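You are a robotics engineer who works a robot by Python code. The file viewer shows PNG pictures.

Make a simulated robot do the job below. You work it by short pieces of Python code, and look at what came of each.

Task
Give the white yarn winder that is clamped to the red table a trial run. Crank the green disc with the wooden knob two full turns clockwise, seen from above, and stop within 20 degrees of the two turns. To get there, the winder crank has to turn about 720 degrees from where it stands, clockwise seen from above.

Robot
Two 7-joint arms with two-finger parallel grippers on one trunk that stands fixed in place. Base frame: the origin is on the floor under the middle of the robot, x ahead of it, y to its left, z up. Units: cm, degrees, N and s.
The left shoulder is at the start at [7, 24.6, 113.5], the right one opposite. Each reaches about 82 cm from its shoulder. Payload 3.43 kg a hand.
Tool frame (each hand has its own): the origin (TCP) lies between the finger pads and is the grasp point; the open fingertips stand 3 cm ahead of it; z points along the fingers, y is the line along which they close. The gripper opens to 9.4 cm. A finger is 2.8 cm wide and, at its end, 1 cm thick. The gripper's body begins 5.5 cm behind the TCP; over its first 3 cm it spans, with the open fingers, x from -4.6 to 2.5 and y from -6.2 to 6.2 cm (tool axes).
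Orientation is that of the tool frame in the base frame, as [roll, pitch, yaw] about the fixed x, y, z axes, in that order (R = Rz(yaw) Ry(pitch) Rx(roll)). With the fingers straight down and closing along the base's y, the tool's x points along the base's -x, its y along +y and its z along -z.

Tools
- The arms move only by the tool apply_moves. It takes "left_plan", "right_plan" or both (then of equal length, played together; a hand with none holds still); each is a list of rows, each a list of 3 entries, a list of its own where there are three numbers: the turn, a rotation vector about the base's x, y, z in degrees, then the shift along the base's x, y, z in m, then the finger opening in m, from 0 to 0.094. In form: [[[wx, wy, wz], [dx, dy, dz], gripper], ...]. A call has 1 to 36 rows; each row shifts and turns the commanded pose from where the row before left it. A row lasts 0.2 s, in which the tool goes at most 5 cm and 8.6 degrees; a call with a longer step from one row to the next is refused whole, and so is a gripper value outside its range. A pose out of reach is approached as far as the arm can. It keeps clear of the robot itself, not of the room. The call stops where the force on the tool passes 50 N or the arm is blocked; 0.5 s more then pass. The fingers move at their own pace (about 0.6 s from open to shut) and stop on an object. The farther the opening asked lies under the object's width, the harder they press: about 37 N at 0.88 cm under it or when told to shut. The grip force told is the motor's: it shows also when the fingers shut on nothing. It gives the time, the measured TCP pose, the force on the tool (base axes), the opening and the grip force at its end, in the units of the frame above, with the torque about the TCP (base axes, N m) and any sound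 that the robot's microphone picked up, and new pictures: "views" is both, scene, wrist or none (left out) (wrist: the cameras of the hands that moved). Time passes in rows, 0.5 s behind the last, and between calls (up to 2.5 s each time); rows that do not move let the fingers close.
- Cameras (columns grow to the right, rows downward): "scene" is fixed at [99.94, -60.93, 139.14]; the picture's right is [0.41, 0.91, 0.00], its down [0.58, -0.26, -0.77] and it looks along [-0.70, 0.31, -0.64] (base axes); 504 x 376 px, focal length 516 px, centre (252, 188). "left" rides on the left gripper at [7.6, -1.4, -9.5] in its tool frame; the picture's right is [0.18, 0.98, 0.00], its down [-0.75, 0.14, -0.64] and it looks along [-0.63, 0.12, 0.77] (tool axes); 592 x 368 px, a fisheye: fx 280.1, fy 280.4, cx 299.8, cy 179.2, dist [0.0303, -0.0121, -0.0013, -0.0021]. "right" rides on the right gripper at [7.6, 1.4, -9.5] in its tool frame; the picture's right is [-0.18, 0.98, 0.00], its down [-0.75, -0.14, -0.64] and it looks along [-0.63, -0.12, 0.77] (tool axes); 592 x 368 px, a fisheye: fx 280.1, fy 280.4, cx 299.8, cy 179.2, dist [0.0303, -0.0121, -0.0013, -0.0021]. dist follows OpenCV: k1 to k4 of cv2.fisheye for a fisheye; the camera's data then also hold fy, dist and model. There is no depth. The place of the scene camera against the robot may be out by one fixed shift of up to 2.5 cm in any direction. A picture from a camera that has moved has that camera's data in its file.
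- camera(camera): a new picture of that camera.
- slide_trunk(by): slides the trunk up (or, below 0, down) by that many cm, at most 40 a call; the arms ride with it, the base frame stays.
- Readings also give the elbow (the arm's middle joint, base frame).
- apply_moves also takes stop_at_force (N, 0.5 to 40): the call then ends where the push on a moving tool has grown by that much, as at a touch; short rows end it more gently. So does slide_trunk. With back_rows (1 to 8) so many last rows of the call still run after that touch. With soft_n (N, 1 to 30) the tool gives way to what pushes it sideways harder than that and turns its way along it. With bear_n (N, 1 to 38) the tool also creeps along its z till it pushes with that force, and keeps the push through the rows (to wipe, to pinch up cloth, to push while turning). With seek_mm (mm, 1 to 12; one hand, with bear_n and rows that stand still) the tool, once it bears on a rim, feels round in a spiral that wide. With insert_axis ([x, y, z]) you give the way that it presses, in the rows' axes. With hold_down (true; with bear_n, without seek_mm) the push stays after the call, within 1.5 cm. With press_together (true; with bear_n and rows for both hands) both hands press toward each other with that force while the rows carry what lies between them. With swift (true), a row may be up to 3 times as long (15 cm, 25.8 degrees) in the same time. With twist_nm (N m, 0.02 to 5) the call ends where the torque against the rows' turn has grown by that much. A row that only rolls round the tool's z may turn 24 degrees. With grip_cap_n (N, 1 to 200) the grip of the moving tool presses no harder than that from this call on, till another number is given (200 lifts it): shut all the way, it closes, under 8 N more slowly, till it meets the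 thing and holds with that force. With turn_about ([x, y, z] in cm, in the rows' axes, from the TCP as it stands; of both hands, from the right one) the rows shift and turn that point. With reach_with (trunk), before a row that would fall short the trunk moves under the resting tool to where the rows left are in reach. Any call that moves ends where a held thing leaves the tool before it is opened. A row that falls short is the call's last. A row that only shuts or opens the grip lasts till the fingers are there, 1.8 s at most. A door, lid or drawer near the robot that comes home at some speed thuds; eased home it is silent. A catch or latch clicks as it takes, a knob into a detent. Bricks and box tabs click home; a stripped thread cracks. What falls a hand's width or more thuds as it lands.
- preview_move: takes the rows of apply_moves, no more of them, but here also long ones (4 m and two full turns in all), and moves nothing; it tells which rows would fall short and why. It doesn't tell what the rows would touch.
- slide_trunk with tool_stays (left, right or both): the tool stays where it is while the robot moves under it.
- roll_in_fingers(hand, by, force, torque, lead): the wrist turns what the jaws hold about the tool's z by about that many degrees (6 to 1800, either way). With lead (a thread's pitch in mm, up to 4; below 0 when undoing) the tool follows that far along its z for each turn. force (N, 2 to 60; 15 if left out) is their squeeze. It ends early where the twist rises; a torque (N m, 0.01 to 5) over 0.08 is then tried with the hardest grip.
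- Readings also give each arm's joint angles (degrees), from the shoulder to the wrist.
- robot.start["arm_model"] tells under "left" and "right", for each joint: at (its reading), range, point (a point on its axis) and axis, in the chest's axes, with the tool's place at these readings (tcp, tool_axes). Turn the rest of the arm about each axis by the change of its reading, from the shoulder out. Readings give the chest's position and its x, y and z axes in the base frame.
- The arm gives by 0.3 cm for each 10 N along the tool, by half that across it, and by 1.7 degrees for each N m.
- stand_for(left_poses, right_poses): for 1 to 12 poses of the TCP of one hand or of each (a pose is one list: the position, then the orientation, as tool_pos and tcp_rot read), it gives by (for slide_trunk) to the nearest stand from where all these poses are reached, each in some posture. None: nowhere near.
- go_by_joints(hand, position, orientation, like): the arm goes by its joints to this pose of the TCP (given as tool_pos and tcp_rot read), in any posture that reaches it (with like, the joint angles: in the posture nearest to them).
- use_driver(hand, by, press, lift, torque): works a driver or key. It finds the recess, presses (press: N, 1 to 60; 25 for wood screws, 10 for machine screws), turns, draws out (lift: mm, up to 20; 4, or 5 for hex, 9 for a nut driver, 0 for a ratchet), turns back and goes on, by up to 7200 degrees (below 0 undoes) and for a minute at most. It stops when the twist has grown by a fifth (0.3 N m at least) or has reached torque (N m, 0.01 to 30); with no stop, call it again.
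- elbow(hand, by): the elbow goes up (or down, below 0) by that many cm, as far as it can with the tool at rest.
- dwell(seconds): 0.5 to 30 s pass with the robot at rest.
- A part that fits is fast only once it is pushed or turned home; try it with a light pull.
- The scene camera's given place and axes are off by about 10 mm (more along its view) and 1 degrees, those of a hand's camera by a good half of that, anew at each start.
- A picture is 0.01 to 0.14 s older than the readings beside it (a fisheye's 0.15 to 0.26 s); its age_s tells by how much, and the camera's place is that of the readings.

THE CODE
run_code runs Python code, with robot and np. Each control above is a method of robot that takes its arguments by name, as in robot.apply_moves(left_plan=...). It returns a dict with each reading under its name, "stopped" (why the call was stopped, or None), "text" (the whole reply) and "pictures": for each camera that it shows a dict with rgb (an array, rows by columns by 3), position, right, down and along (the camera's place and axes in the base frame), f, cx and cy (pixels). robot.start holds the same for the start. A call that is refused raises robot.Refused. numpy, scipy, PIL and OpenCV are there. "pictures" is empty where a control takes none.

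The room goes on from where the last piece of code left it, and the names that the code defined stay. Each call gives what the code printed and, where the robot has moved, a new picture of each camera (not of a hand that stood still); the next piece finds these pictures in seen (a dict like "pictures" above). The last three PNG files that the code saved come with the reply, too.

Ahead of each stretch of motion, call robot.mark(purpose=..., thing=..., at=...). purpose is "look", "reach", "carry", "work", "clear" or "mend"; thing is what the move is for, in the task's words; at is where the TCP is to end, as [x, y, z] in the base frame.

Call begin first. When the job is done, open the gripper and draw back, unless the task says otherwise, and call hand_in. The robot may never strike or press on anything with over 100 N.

Request:
begin()

```text
The code runs in /workdir/runs/start0.
time_s: 0.0
left_tool_pos: [53.14, -10.58, 103.43]
left_tcp_rot: [180.0, 0.0, -179.9]
left_contact_force: [0.6, -0.9, -0.2]
left_torque: [0.0, -0.02, 0.02]
left_finger_gap: 9.41
left_finger_force: 0.0
left_joint angles: [112.0, -10.8, 70.8, 51.9, 88.5, 104.3, -154.8]
left_elbow: [33.1, 16.47, 123.05]
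right_tool_pos: [18.58, -59.39, 95.52]
right_tcp_rot: [180.0, 0.0, -180.0]
right_contact_force: [0.3, 0.1, -0.2]
right_torque: [0.0, -0.02, 0.0]
right_finger_gap: 9.38
right_finger_force: 0.0
right_joint angles: [118.3, 7.2, -82.3, 119.7, -133.0, 79.5, 36.7]
right_elbow: [32.69, -31.03, 126.51]
trunk travel left (down, up): [-71.5, 12.5]
chest position: [0.0, -0.09, 113.45]
chest axes: [[1.0, 0.0002, -0.0001], [-0.0002, 1.0, 0.0002], [0.0001, -0.0002, 1.0]]
at 0 s; pictures: scene, right, left
```

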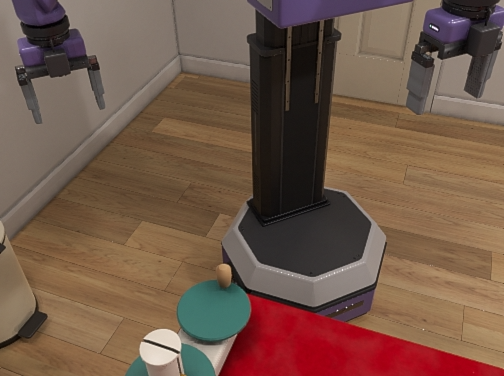

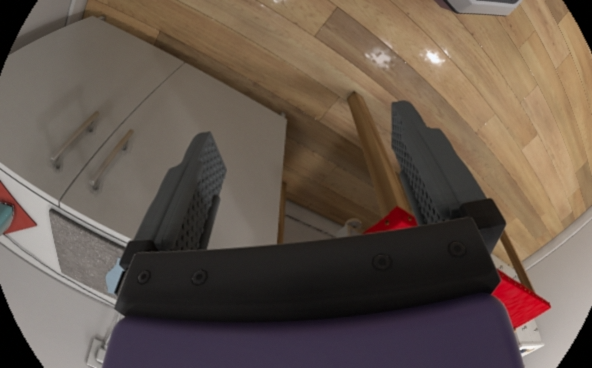

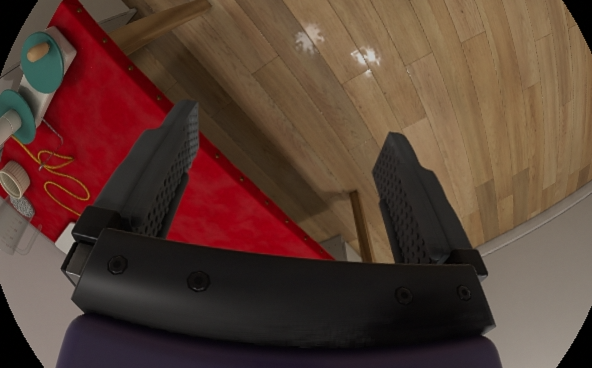

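```python
from PIL import Image
import cv2, json
s=robot.start
print(s.keys())
for k,v in s['pictures'].items():
    print(k,{a:b for a,b in v.items() if a!='rgb'})
print(s['arm_model'])
im=Image.fromarray(s['pictures']['scene']['rgb'])
im.crop((100,240,300,376)).resize((1200,816),Image.BICUBIC).save('a.png')
im=Image.fromarray(s['pictures']['left']['rgb'])
im.crop((0,0,150,260)).resize((750,1300),Image.BICUBIC).save('b.png')
```

```text
dict_keys(['stopped', 'text', 'time_s', 'left_tool_pos', 'left_tcp_rot', 'left_contact_force', 'left_torque', 'left_finger_gap', 'left_finger_force', 'left_joint angles', 'left_elbow', 'right_tool_pos', 'right_tcp_rot', 'right_contact_force', 'right_torque', 'right_finger_gap', 'right_finger_force', 'right_joint angles', 'right_elbow', 'trunk travel left (down, up)', 'chest position', 'chest axes', 'pictures', 'arm_model'])
scene {'position': array([ 99.94, -60.93, 139.14]), 'right': array([0.4096, 0.9122, 0.    ]), 'down': array([ 0.5843, -0.2624, -0.768 ]), 'along': array([-0.7006,  0.3146, -0.6405]), 'f': 516.5, 'cx': 252.0, 'cy': 188.0, 'age_s': 0.047}
right {'position': array([ 10.99, -58.06, 105.06]), 'right': array([ 1.831e-01,  9.831e-01, -4.000e-04]), 'down': array([ 0.7535, -0.14  ,  0.6424]), 'along': array([ 0.6314, -0.1179, -0.7664]), 'f': 280.1, 'cx': 299.8, 'cy': 179.2, 'fy': 280.4, 'dist': array([ 0.0303, -0.0121, -0.0013, -0.0021]), 'model': 'fisheye', 'age_s': 0.229}
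left {'position': array([ 45.59, -12.09, 112.69]), 'right': array([-1.851e-01,  9.827e-01, -9.000e-04]), 'down': array([0.7529, 0.1424, 0.6426]), 'along': array([ 0.6316,  0.1183, -0.7661]), 'f': 280.1, 'cx': 299.8, 'cy': 179.2, 'fy': 280.4, 'dist': array([ 0.0303, -0.0121, -0.0013, -0.0021]), 'model': 'fisheye', 'age_s': 0.242}
{'left': {'at': [111.98, -10.8, 70.82, 51.9, 88.51, 104.32, -154.79], 'range': [[-66.0, 170.0], [-23.0, 147.0], [-147.0, 147.0], [2.0, 144.0], [-164.0, 164.0], [-164.0, 164.0], [-172.0, 172.0]], 'point': [[6.98, 17.73, 0.0], [6.98, 24.65, 0.0], [14.9, 23.03, 3.2], [33.23, 16.48, 9.55], [41.1, 8.69, 10.4], [53.15, -10.55, 8.93], [53.15, -10.55, 3.43]], 'axis': [[0.0, -1.0, 0.0002], [-0.3745, 0.0002, 0.9272], [-0.9108, 0.1874, -0.3679], [0.4108, 0.3225, -0.8528], [-0.5296, 0.8458, 0.0647], [0.3683, 0.7837, 0.5001], [0.0, 0.0, 1.0]], 'slides': [False, False, False, False, False, False, False], 'tcp': [53.15, -10.55, -10.07], 'tool_axes': [[-1.0, -0.0007, 0.0], [-0.0007, 1.0, 0.0], [0.0, 0.0, -1.0]]}, 'right': {'at': [118.34, 7.17, -82.29, 119.67, -133.01, 79.5, 36.66], 'range': [[-66.0, 170.0], [-23.0, 147.0], [-147.0, 147.0], [2.0, 144.0], [-164.0, 164.0], [-164.0, 164.0], [-172.0, 172.0]], 'point': [[6.98, -17.68, 0.01], [6.98, -24.6, 0.01], [14.57, -25.69, 4.11], [32.13, -31.13, 13.13], [29.27, -41.38, 9.95], [18.55, -59.41, 1.16], [18.55, -59.41, -4.34]], 'axis': [[0.0, -1.0, 0.0002], [0.4749, -0.0002, -0.88], [0.8732, -0.1248, 0.4712], [0.4853, 0.1328, -0.8642], [-0.4715, -0.7926, -0.3866], [0.5171, -0.6948, -0.4999], [0.0001, -0.0003, -1.0]], 'slides': [False, False, False, False, False, False, False], 'tcp': [18.55, -59.41, -17.84], 'tool_axes': [[-1.0, 0.0001, -0.0001], [0.0, 1.0, -0.0003], [0.0001, -0.0003, -1.0]]}}
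at 0 s; pictures: a.png, b.png
```

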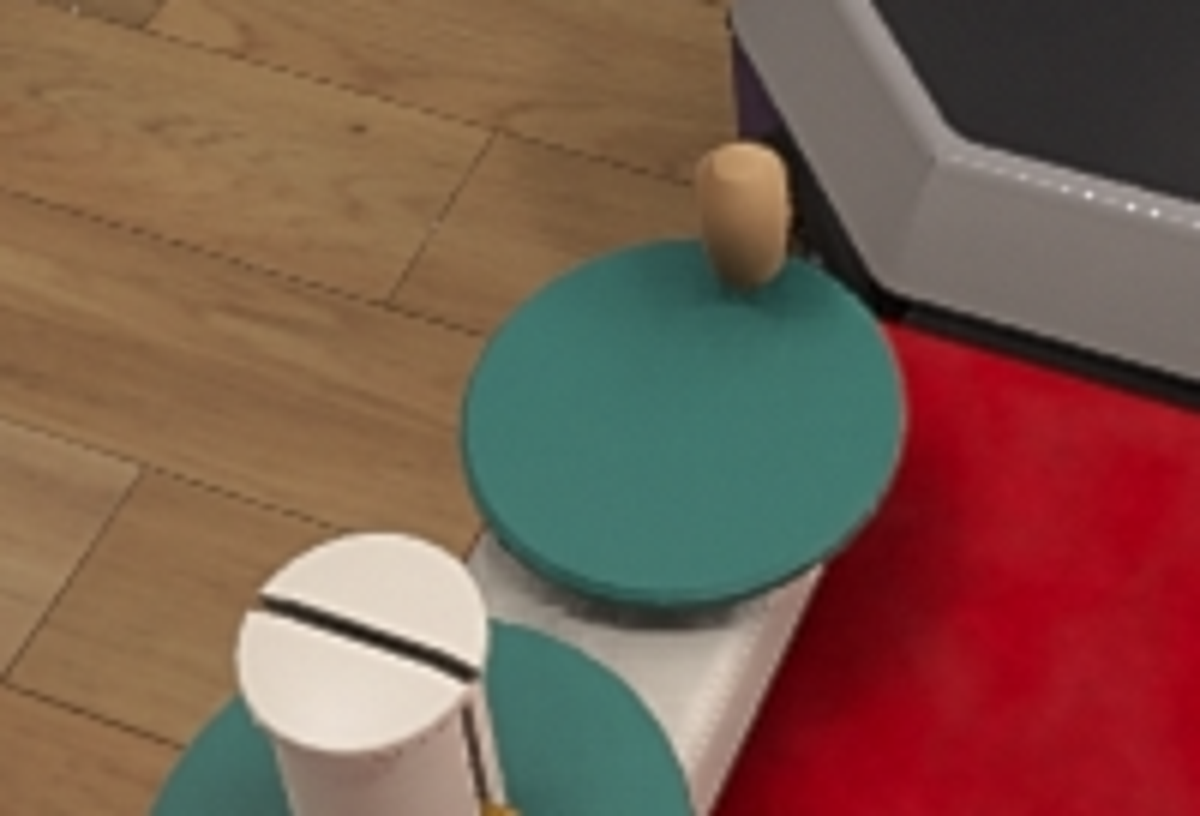

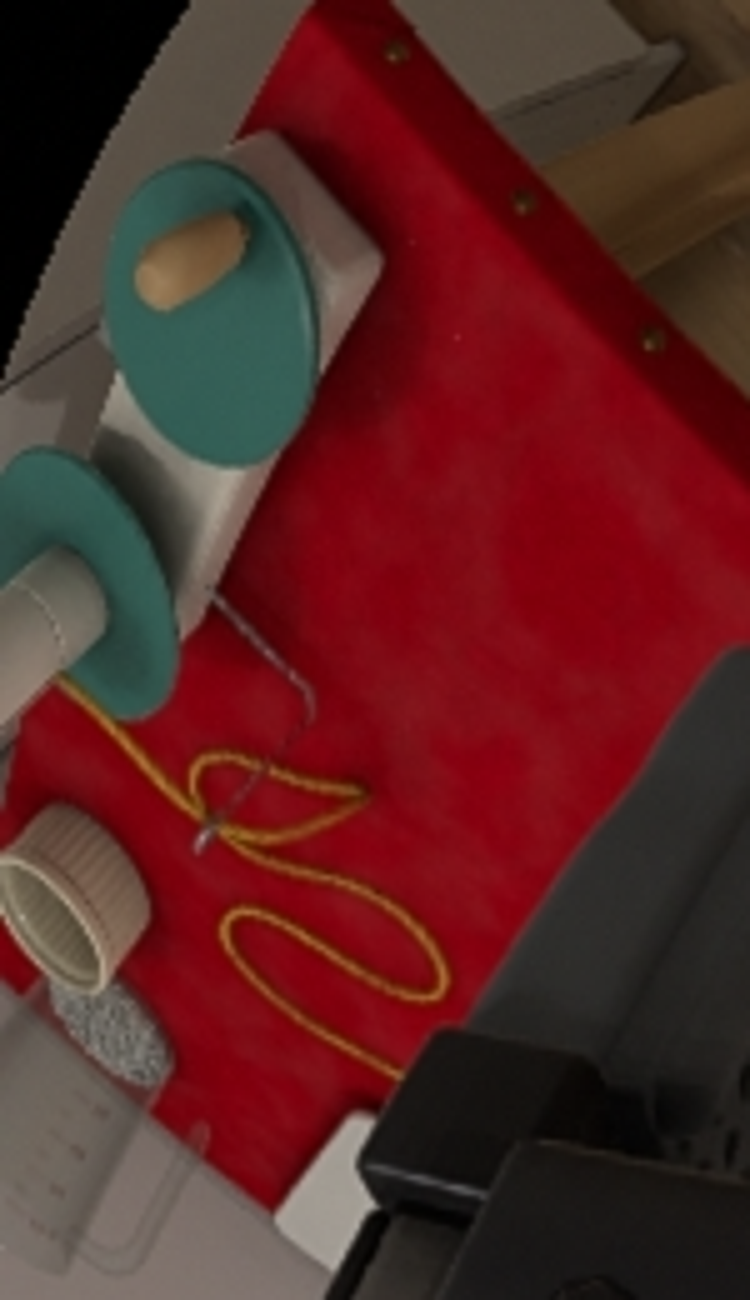

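```python
from scipy.optimize import least_squares
from scipy.spatial.transform import Rotation as Rot
def ray(c,u,v):
    if c.get('model')=='fisheye':
        x=(u-c['cx'])/c['f']; y=(v-c['cy'])/c['fy']
        td=np.hypot(x,y); k=c['dist']; t=td
        for i in range(30):
            f=t*(1+k[0]*t**2+k[1]*t**4+k[2]*t**6+k[3]*t**8)-td
            d=1+3*k[0]*t**2+5*k[1]*t**4+7*k[2]*t**6+9*k[3]*t**8
            t-=f/d
        d=np.array([np.sin(t)*x/td,np.sin(t)*y/td,np.cos(t)])
    else:
        d=np.array([(u-c['cx'])/c['f'],(v-c['cy'])/c['f'],1.])
    w=d[0]*np.array(c['right'])+d[1]*np.array(c['down'])+d[2]*np.array(c['along'])
    return w/np.linalg.norm(w)
def proj(c,P):
    P=np.atleast_2d(P)-np.array(c['position'])
    X=P@np.array(c['right']);Y=P@np.array(c['down']);Z=P@np.array(c['along'])
    if c.get('model')=='fisheye':
        r=np.hypot(X,Y);t=np.arctan2(r,Z);k=c['dist']
        td=t*(1+k[0]*t**2+k[1]*t**4+k[2]*t**6+k[3]*t**8)
        return np.c_[c['cx']+c['f']*td*X/r,c['cy']+c['fy']*td*Y/r]
    return np.c_[c['cx']+c['f']*X/Z,c['cy']+c['f']*Y/Z]
def tri(obs):
    A=np.zeros((3,3));b=np.zeros(3)
    for c,u,v in obs:
        d=ray(c,u,v);M=np.eye(3)-np.outer(d,d);A+=M;b+=M@np.array(c['position'])
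    P=np.linalg.solve(A,b)
    return P,[float(np.linalg.norm(np.cross(P-np.array(c['position']),ray(c,u,v)))) for c,u,v in obs]
def onz(c,u,v,z):
    d=ray(c,u,v);p=np.array(c['position']);return p+d*(z-p[2])/d[2]
S0=s['pictures']['scene'];L0=s['pictures']['left'];R0=s['pictures']['right']
sc=lambda x,y:(100+x/6-.5,240+y/6-.5)
lc=lambda x,y:(x/5-.5,y/5-.5)
print('knob top',tri([(S0,*sc(742,162)),(L0,*lc(152,284))]))
print('knob base',tri([(S0,*sc(745,290)),(L0,*lc(245,228))]))
print('disc c',tri([(S0,*sc(685,415)),(L0,*lc(207,312))]))
for name,c,box in (('s',S0,(170,270,260,345)),('l',L0,(15,25,70,100))):
    a=c['rgb'].astype(int)
    m=((a[...,1]-a[...,0])>18)&((a[...,2]-a[...,0])>12)
    print(name,m[box[1]:box[3],box[0]:box[2]].sum())
dS=[sc(*p) for p in [(467,420),(480,365),(520,310),(580,265),(640,245),(690,240),(810,265),(860,305),(895,360),(903,410),(893,470),(860,520),(800,565),(730,588),(660,592),(590,578),(530,540),(485,485)]]
dL=[lc(*p) for p in [(106,290),(112,235),(135,190),(170,163),(200,160),(240,180),(275,230),(300,290),(310,350),(303,410),(275,452),(235,465),(190,450),(150,412),(120,360)]]
for z in (76,78,80,82,84,86):
    for c,pts in ((S0,dS),(L0,dL)):
        P=np.array([onz(c,u,v,z) for u,v in pts])
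        r=least_squares(lambda q:np.hypot(P[:,0]-q[0],P[:,1]-q[1])-q[2],[*P[:,:2].mean(0),5])
        print(z,r.x.round(2),np.std(r.fun).round(3),end=' | ')
    print()
```

```text
knob top (array([ 54.4509245 , -45.30266077,  85.54508995]), [0.5225792179766501, 0.5225792179766621])
knob base (array([ 54.46778773, -45.53596404,  81.24271822]), [0.6707795833898598, 0.6707795833898631])
disc c (array([ 57.06639024, -48.11495372,  81.02048115]), [0.7232013064671104, 0.7232013064671334])
s 3361
l 1609
76 [ 53.95 -46.49   5.39] 0.056 | 76 [ 58.57 -55.11   5.8 ] 0.111 | 
78 [ 55.41 -46.94   5.22] 0.055 | 78 [ 57.86 -52.76   5.49] 0.105 | 
80 [ 56.86 -47.4    5.05] 0.053 | 80 [ 57.16 -50.42   5.17] 0.099 | 
82 [ 58.32 -47.86   4.88] 0.051 | 82 [ 56.45 -48.07   4.85] 0.093 | 
84 [ 59.78 -48.32   4.71] 0.049 | 84 [ 55.74 -45.73   4.54] 0.087 | 
86 [ 61.23 -48.77   4.54] 0.047 | 86 [ 55.03 -43.38   4.22] 0.081 |
at 0 s; pictures: none, as the robot has not moved
```

```python
for z in (79,80,81,82,83): print('spindle base (left cam)',z,onz(L0,*lc(55,612),z).round(1))
for z in (86,88,90,92,94): print('spindle top (scene)',z,onz(S0,*sc(362,640),z).round(1), np.linalg.norm(onz(S0,*sc(238,660),z)-onz(S0,*sc(487,625),z)).round(1))
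print('table corner', [onz(L0,*lc(315,5),z).round(1) for z in (73,75,77)])
for z in (73,75,77):
    print(z,'edge scene',onz(S0,252,294,z).round(1),onz(S0,480,358,z).round(1),'edge left',onz(L0,*lc(315,5),z).round(1),onz(L0,*lc(745,530),z).round(1))
im=Image.fromarray(S0['rgb']);im.resize((1512,1128),Image.BICUBIC).save('a.png')
im=Image.fromarray(R0['rgb']);im.crop((300,150,592,368)).resize((1168,872),Image.BICUBIC).save('b.png')
print(robot.preview_move(right_plan=[[[0,0,0],[0.35,0.14,0],0.094],[[0,0,0],[0,0,-0.11],0.094],[[0,0,0],[0.075,-0.03,0],0.094],[[0,0,0],[-0.04,-0.04,0],0.094]])['text'])
```

```text
spindle base (left cam) 79 [ 69.5 -66.1  79. ]
spindle base (left cam) 80 [ 68.8 -64.5  80. ]
spindle base (left cam) 81 [ 68.  -62.9  81. ]
spindle base (left cam) 82 [ 67.3 -61.3  82. ]
spindle base (left cam) 83 [ 66.6 -59.7  83. ]
spindle top (scene) 86 [ 63.8 -56.6  86. ] 4.8
spindle top (scene) 88 [ 65.2 -56.8  88. ] 4.6
spindle top (scene) 90 [ 66.6 -56.9  90. ] 4.5
spindle top (scene) 92 [ 67.9 -57.1  92. ] 4.3
spindle top (scene) 94 [ 69.3 -57.2  94. ] 4.1
table corner [array([ 48.5, -50.5,  73. ]), array([ 48.4, -48.5,  75. ]), array([ 48.2, -46.6,  77. ])]
73 edge scene [ 51.8 -39.3  73. ] [ 75.7 -14.2  73. ] edge left [ 48.5 -50.5  73. ] [ 67.2 -33.8  73. ]
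75 edge scene [ 53.3 -40.   75. ] [ 76.4 -15.6  75. ] edge left [ 48.4 -48.5  75. ] [ 66.1 -32.7  75. ]
77 edge scene [ 54.7 -40.6  77. ] [ 77.2 -17.   77. ] edge left [ 48.2 -46.6  77. ] [ 65.  -31.6  77. ]
every row is in reach
at 0 s; pictures: scene, a.png, b.png
```

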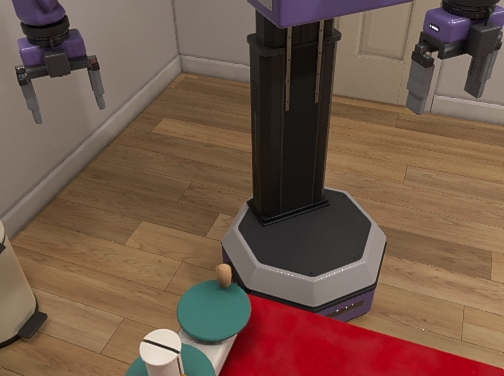

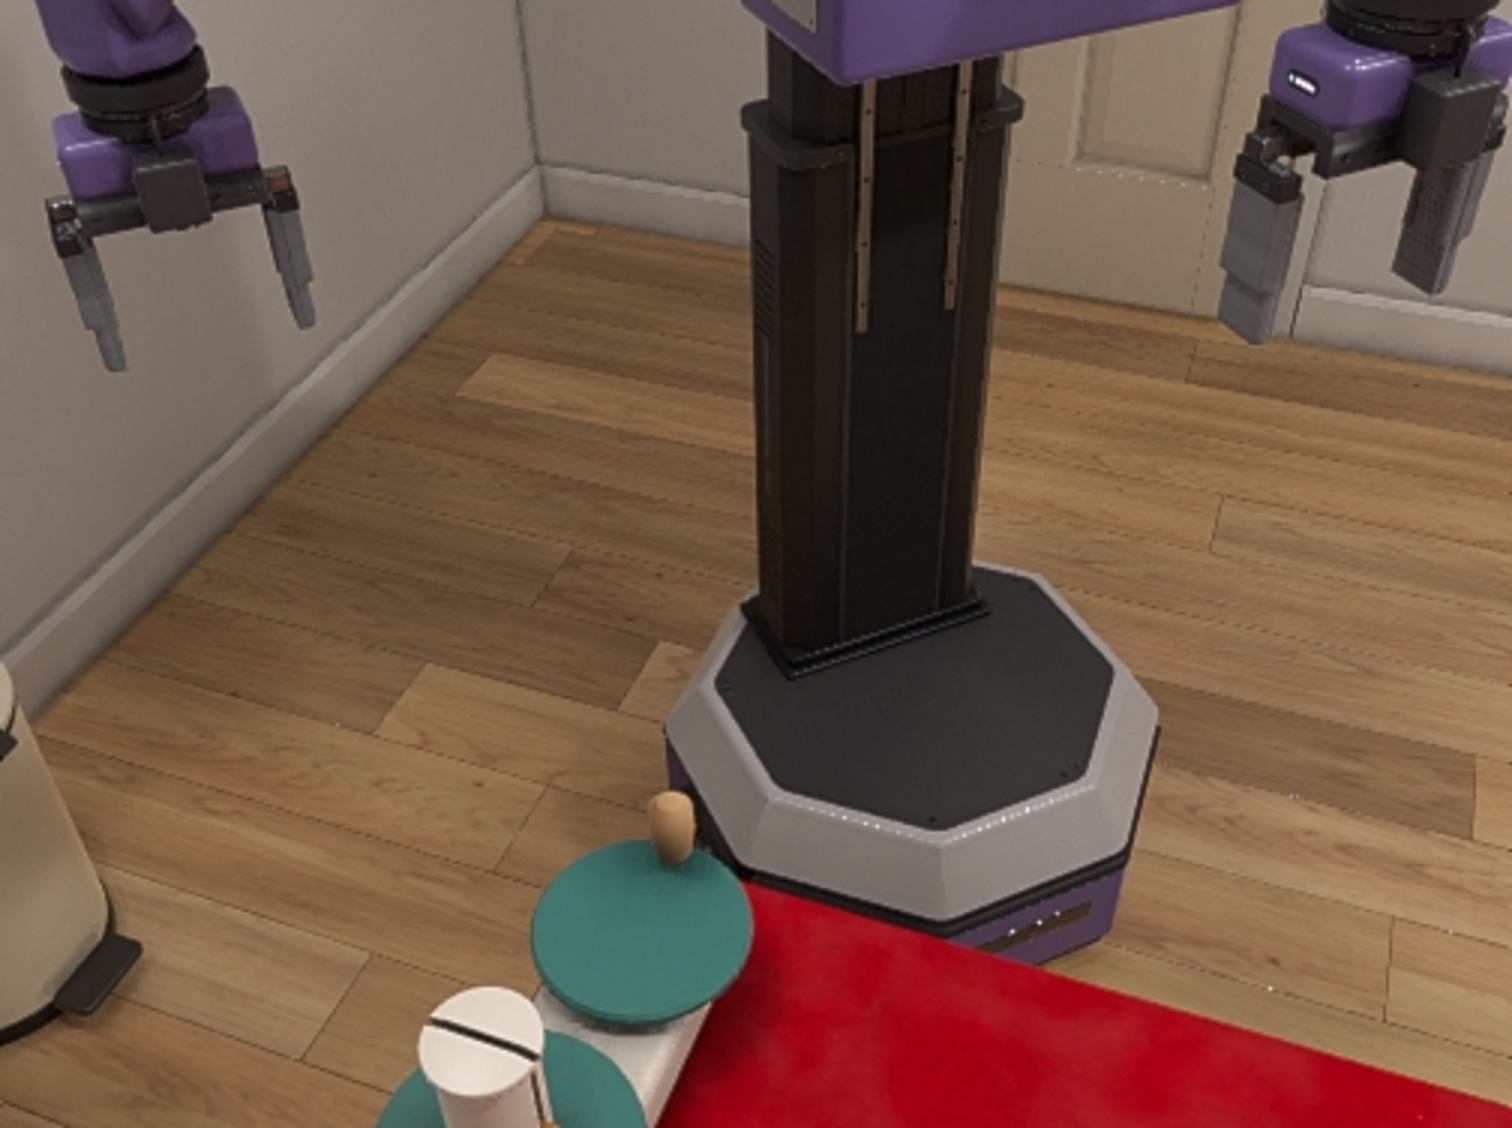

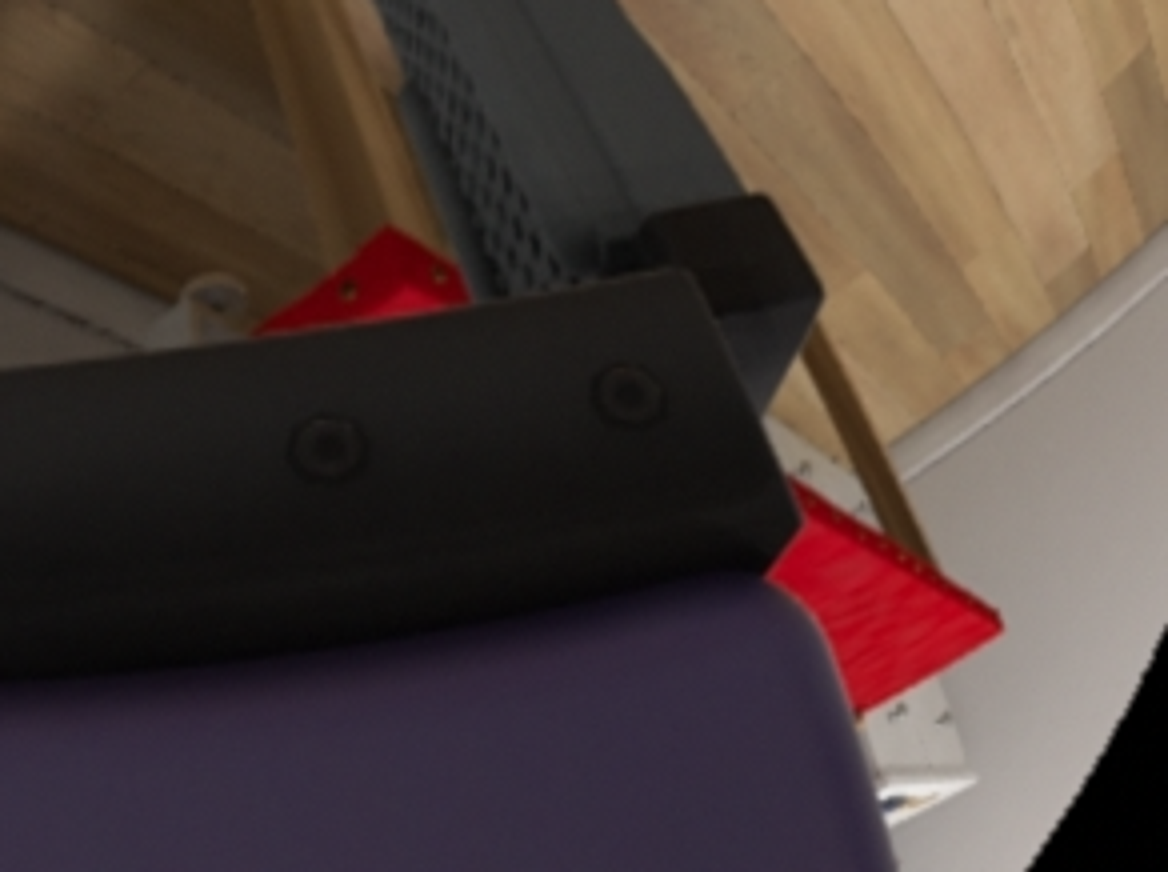

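```python
def ease(n):
    t=np.linspace(0,1,n+1); return t*t*(3-2*t)
def line_rows(d_cm,rot_deg,n,g0,g1):
    e=ease(n);de=np.diff(e)
    return [[[float(x) for x in np.array(rot_deg)*de[i]],[float(x) for x in np.array(d_cm)*de[i]/100],float(g0+(g1-g0)*e[i+1])] for i in range(n)]
p0=np.array(s['right_tool_pos']); tgt=np.array([54.0,-45.0,96.0])
rows=line_rows(tgt-p0,[0,0,-48],13,0.094,0.07)
print(robot.preview_move(right_plan=rows)['text'])
robot.mark(purpose='reach',thing='wooden knob of the yarn winder',at=tgt.tolist())
r1=robot.apply_moves(right_plan=rows,views='none')
print(r1['text'])
```

```text
every row is in reach
time_s: 3.4
left_tool_pos: [53.16, -10.6, 103.41]
left_tcp_rot: [180.0, 0.0, -180.0]
left_contact_force: [-0.3, 0.2, -0.5]
left_torque: [0.0, 0.0, -0.02]
left_finger_gap: 9.41
left_finger_force: 0.0
left_joint angles: [111.9, -10.9, 70.8, 51.8, 88.5, 104.3, -154.8]
left_elbow: [33.13, 16.46, 122.91]
right_tool_pos: [54.04, -45.1, 96.04]
right_tcp_rot: [-179.6, -0.2, 132.1]
right_contact_force: [0.4, -0.3, -0.2]
right_torque: [0.01, -0.01, -0.03]
right_finger_gap: 7.02
right_finger_force: 0.0
right_joint angles: [95.9, -20.2, -84.7, 80.9, -130.0, 106.3, 133.9]
right_elbow: [35.12, -17.43, 115.9]
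right joints allow a turn about the tool's z of: [70.0, -330.0]
trunk travel left (down, up): [-71.5, 12.5]
chest position: [0.0, -0.09, 113.45]
chest axes: [[1.0, 0.0, -0.0002], [0.0, 1.0, 0.0002], [0.0002, -0.0002, 1.0]]
at 3 s; pictures: scene, right
```

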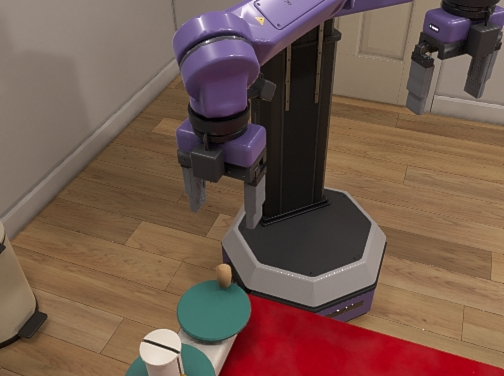

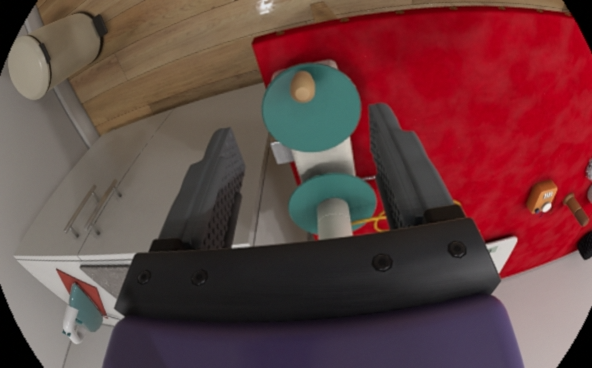

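```python
R1=seen['right'];S1=seen['scene']
print({a:b for a,b in R1.items() if a!='rgb'})
Image.fromarray(R1['rgb']).crop((245,45,385,245)).resize((980,1400),Image.BICUBIC).save('a.png')
Image.fromarray(S1['rgb']).crop((160,140,290,290)).resize((1040,1200),Image.BICUBIC).save('b.png')
```

```text
{'position': array([ 50.09, -38.51, 105.51]), 'right': array([ 0.8533,  0.5214, -0.0051]), 'down': array([ 0.4033, -0.6538,  0.6402]), 'along': array([ 0.3305, -0.5483, -0.7682]), 'f': 280.1, 'cx': 299.8, 'cy': 179.2, 'fy': 280.4, 'dist': array([ 0.0303, -0.0121, -0.0013, -0.0021]), 'model': 'fisheye', 'age_s': 0.226}
at 3 s; pictures: a.png, b.png
```

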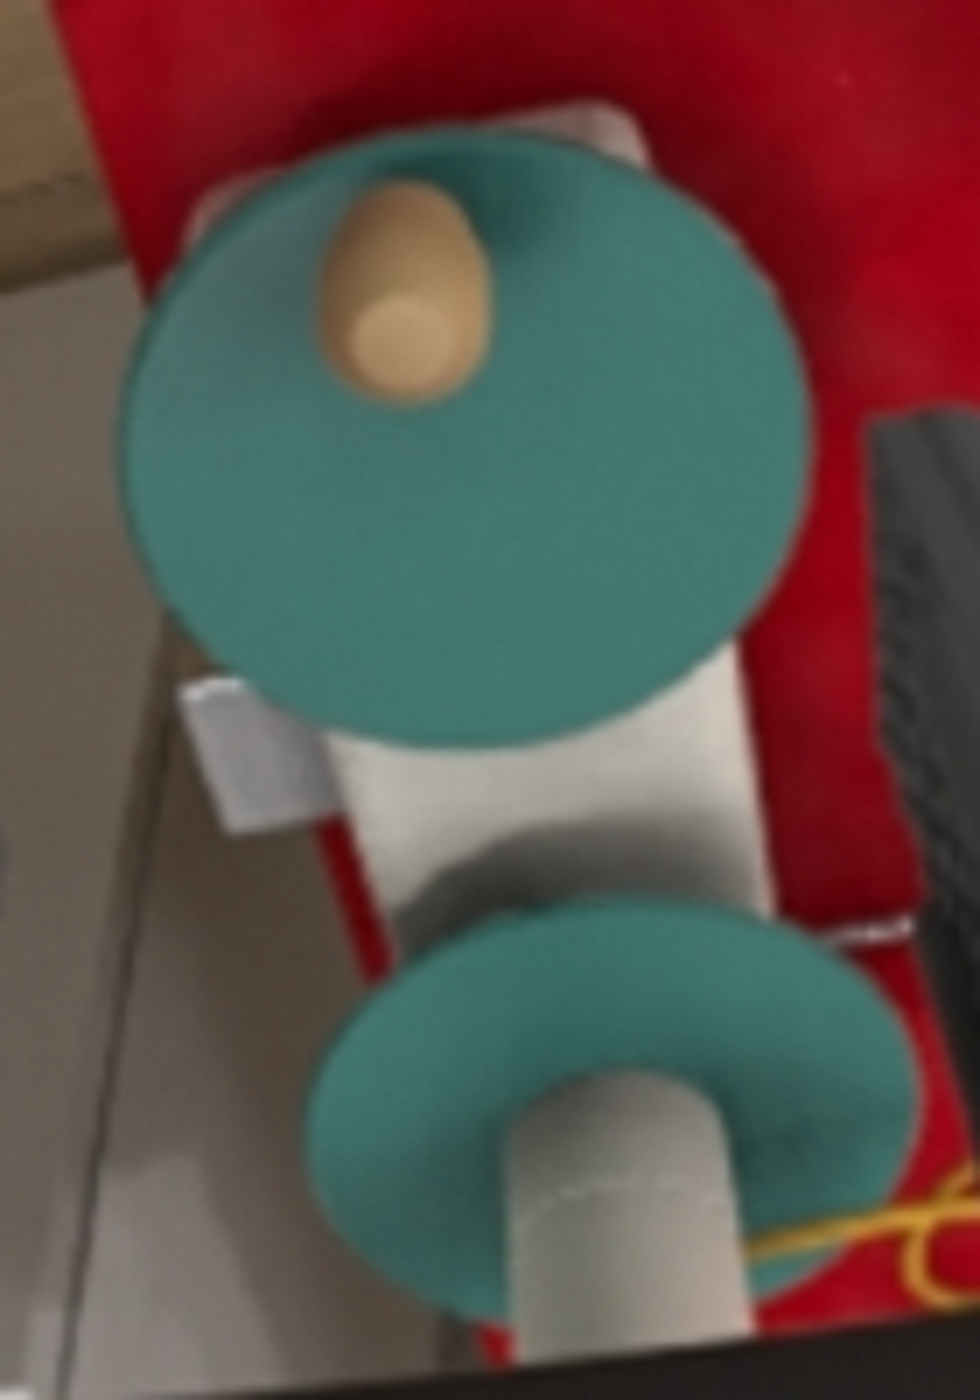

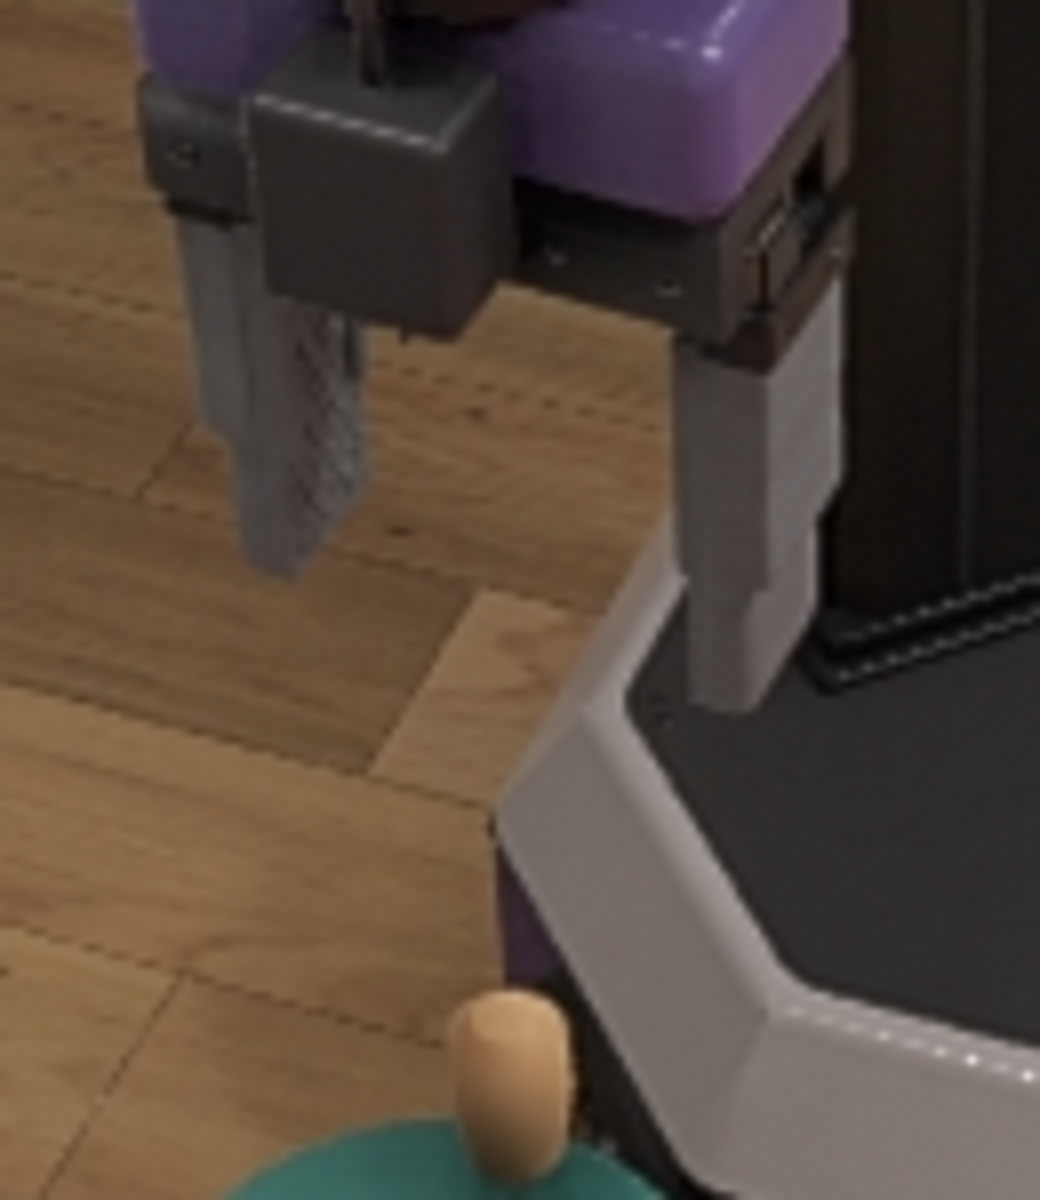

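```python
def Rm(rpy): return Rot.from_euler('xyz',rpy,degrees=True).as_matrix()
def tool2base(r,p,h='right'): return np.array(r[h+'_tool_pos'])+np.atleast_2d(p)@Rm(r[h+'_tcp_rot']).T
rc=lambda x,y:(245+x/7-.5,45+y/7-.5)
s1=lambda x,y:(160+x/8-.5,140+y/8-.5)
tp=np.array([[-1.4,-3.5,3],[1.4,-3.5,3],[-1.4,-4.5,3],[-1.4,3.5,3],[-1.4,4.5,3],[1.4,4.5,3]])
ob=np.array([s1(*p) for p in [(295,580),(368,490),(250,572),(692,707),(752,712),(815,620)]])
print((proj(S1,tool2base(r1,tp))-ob).round(1))
print('right cam fingertips',proj(R1,tool2base(r1,[[1.4,-3.5,3],[1.4,-4.5,3],[1.4,3.5,3],[1.4,4.5,3],[-1.4,-3.5,3],[-1.4,3.5,3]])).round(1))
print('knob top R+L',tri([(R1,*rc(403,340)),(L0,*lc(152,284))]))
print('knob top R+S',tri([(R1,*rc(403,340)),(S0,*sc(742,162))]))
dR=[rc(*p) for p in [(124,450),(135,360),(180,275),(250,200),(340,152),(450,133),(560,145),(660,185),(745,255),(795,340),(812,430),(800,520),(760,605),(690,675),(590,728),(470,748),(350,735),(250,692),(175,618),(135,535)]]
for z in (79,80,81,82,83):
    for c,pts in ((R1,dR),(S0,dS),(L0,dL)):
        P=np.array([onz(c,u,v,z) for u,v in pts])
        r=least_squares(lambda q:np.hypot(P[:,0]-q[0],P[:,1]-q[1])-q[2],[*P[:,:2].mean(0),5])
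        print(z,r.x.round(2),np.std(r.fun).round(3),end=' | ')
    print(onz(R1,*rc(403,340),z+4.2).round(2))
Image.fromarray(R1['rgb']).crop((190,85,420,205)).resize((1380,720),Image.BICUBIC).save('a.png')
```

```text
[[-7.4  9.5]
 [-6.2  7.4]
 [-8.5  8.3]
 [-7.9  9.4]
 [-8.1 11.1]
 [-7.   8.2]]
right cam fingertips [[227.7 128. ]
 [210.3 131.7]
 [364.2 104.7]
 [383.9 102.2]
 [243.7 169.9]
 [367.1 151. ]]
knob top R+L (array([ 54.15157618, -45.28246667,  86.03160578]), [0.15107377414729972, 0.15107377414731957])
knob top R+S (array([ 54.60849595, -45.25595212,  85.29550937]), [0.3047079482021677, 0.30470794820214536])
79 [ 57.7  -48.94   5.16] 0.037 | 79 [ 56.13 -47.17   5.14] 0.054 | 79 [ 57.51 -51.59   5.33] 0.102 | [ 54.92 -46.26  83.2 ]
80 [ 57.42 -48.55   4.97] 0.035 | 80 [ 56.86 -47.4    5.05] 0.053 | 80 [ 57.16 -50.42   5.17] 0.099 | [ 54.7  -45.91  84.2 ]
81 [ 57.13 -48.16   4.77] 0.034 | 81 [ 57.59 -47.63   4.97] 0.052 | 81 [ 56.8  -49.24   5.01] 0.096 | [ 54.49 -45.56  85.2 ]
82 [ 56.84 -47.76   4.58] 0.033 | 82 [ 58.32 -47.86   4.88] 0.051 | 82 [ 56.45 -48.07   4.85] 0.093 | [ 54.27 -45.22  86.2 ]
83 [ 56.56 -47.37   4.38] 0.031 | 83 [ 59.05 -48.09   4.8 ] 0.05 | 83 [ 56.09 -46.9    4.7 ] 0.09 | [ 54.05 -44.87  87.2 ]
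at 3 s; pictures: a.png
```

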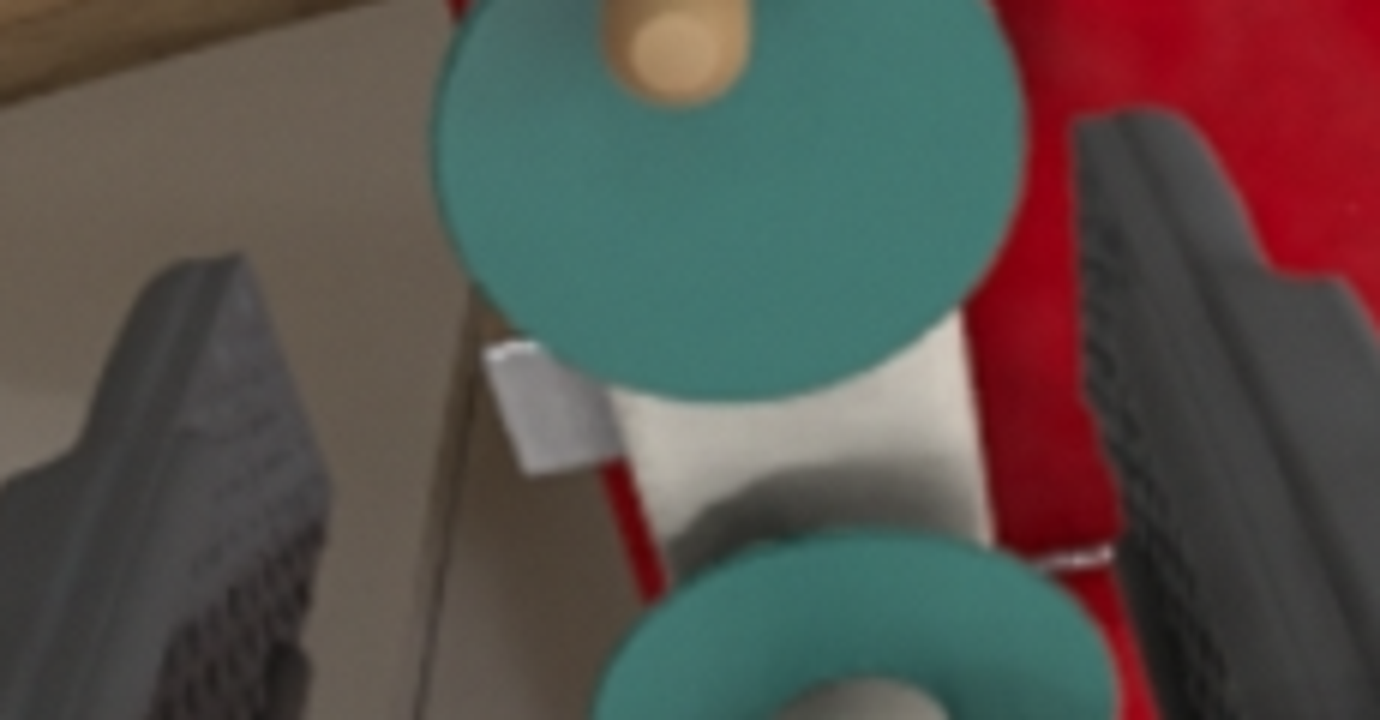

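```python
p=np.array(r1['right_tool_pos']); tgt=np.array([54.1,-45.35,90.5])
rows=line_rows(tgt-p,[0,0,0],4,0.07,0.07)
robot.mark(purpose='reach',thing='wooden knob of the yarn winder',at=tgt.tolist())
r2=robot.apply_moves(right_plan=rows,views='none')
print(r2['text'])
```

```text
time_s: 4.6
left_tool_pos: [53.16, -10.59, 103.41]
left_tcp_rot: [180.0, 0.0, -179.9]
left_contact_force: [0.1, 0.1, -0.2]
left_torque: [0.03, 0.03, 0.02]
left_finger_gap: 9.41
left_finger_force: 0.1
left_joint angles: [112.0, -10.9, 70.8, 51.8, 88.5, 104.3, -154.8]
left_elbow: [33.13, 16.46, 122.91]
right_tool_pos: [54.04, -45.4, 90.5]
right_tcp_rot: [-179.8, 0.2, 132.1]
right_contact_force: [0.2, 0.1, 0.4]
right_torque: [0.03, 0.01, -0.04]
right_finger_gap: 7.02
right_finger_force: 0.0
right_joint angles: [90.3, -19.6, -83.1, 80.4, -122.5, 100.3, 136.3]
right_elbow: [35.22, -17.68, 113.3]
right joints allow a turn about the tool's z of: [40.0, -340.0]
trunk travel left (down, up): [-71.5, 12.5]
chest position: [0.0, -0.08, 113.45]
chest axes: [[1.0, 0.0, -0.0002], [0.0, 1.0, 0.0001], [0.0002, -0.0001, 1.0]]
at 5 s; pictures: scene, right
```

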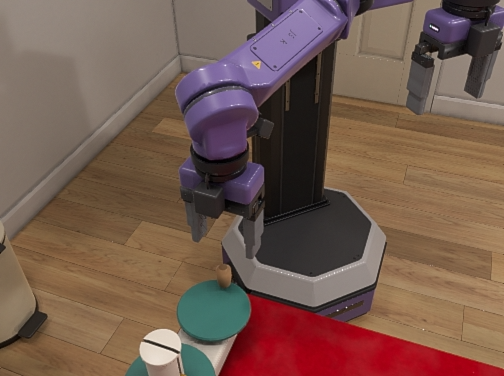

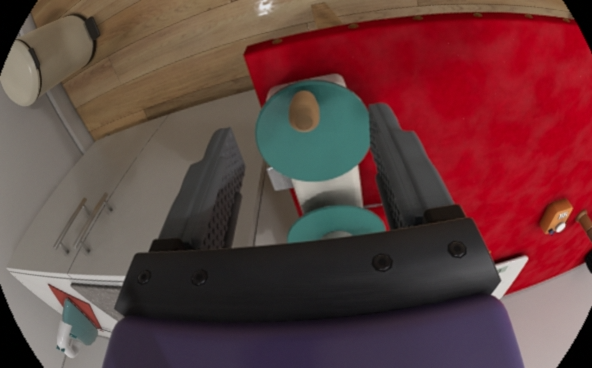

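```python
R2=seen['right'];S2=seen['scene']
Image.fromarray(R2['rgb']).crop((245,70,385,190)).resize((1260,1080),Image.BICUBIC).save('a.png')
Image.fromarray(S2['rgb']).crop((160,200,290,350)).resize((1040,1200),Image.BICUBIC).save('b.png')
```

```text
at 5 s; pictures: a.png, b.png
```

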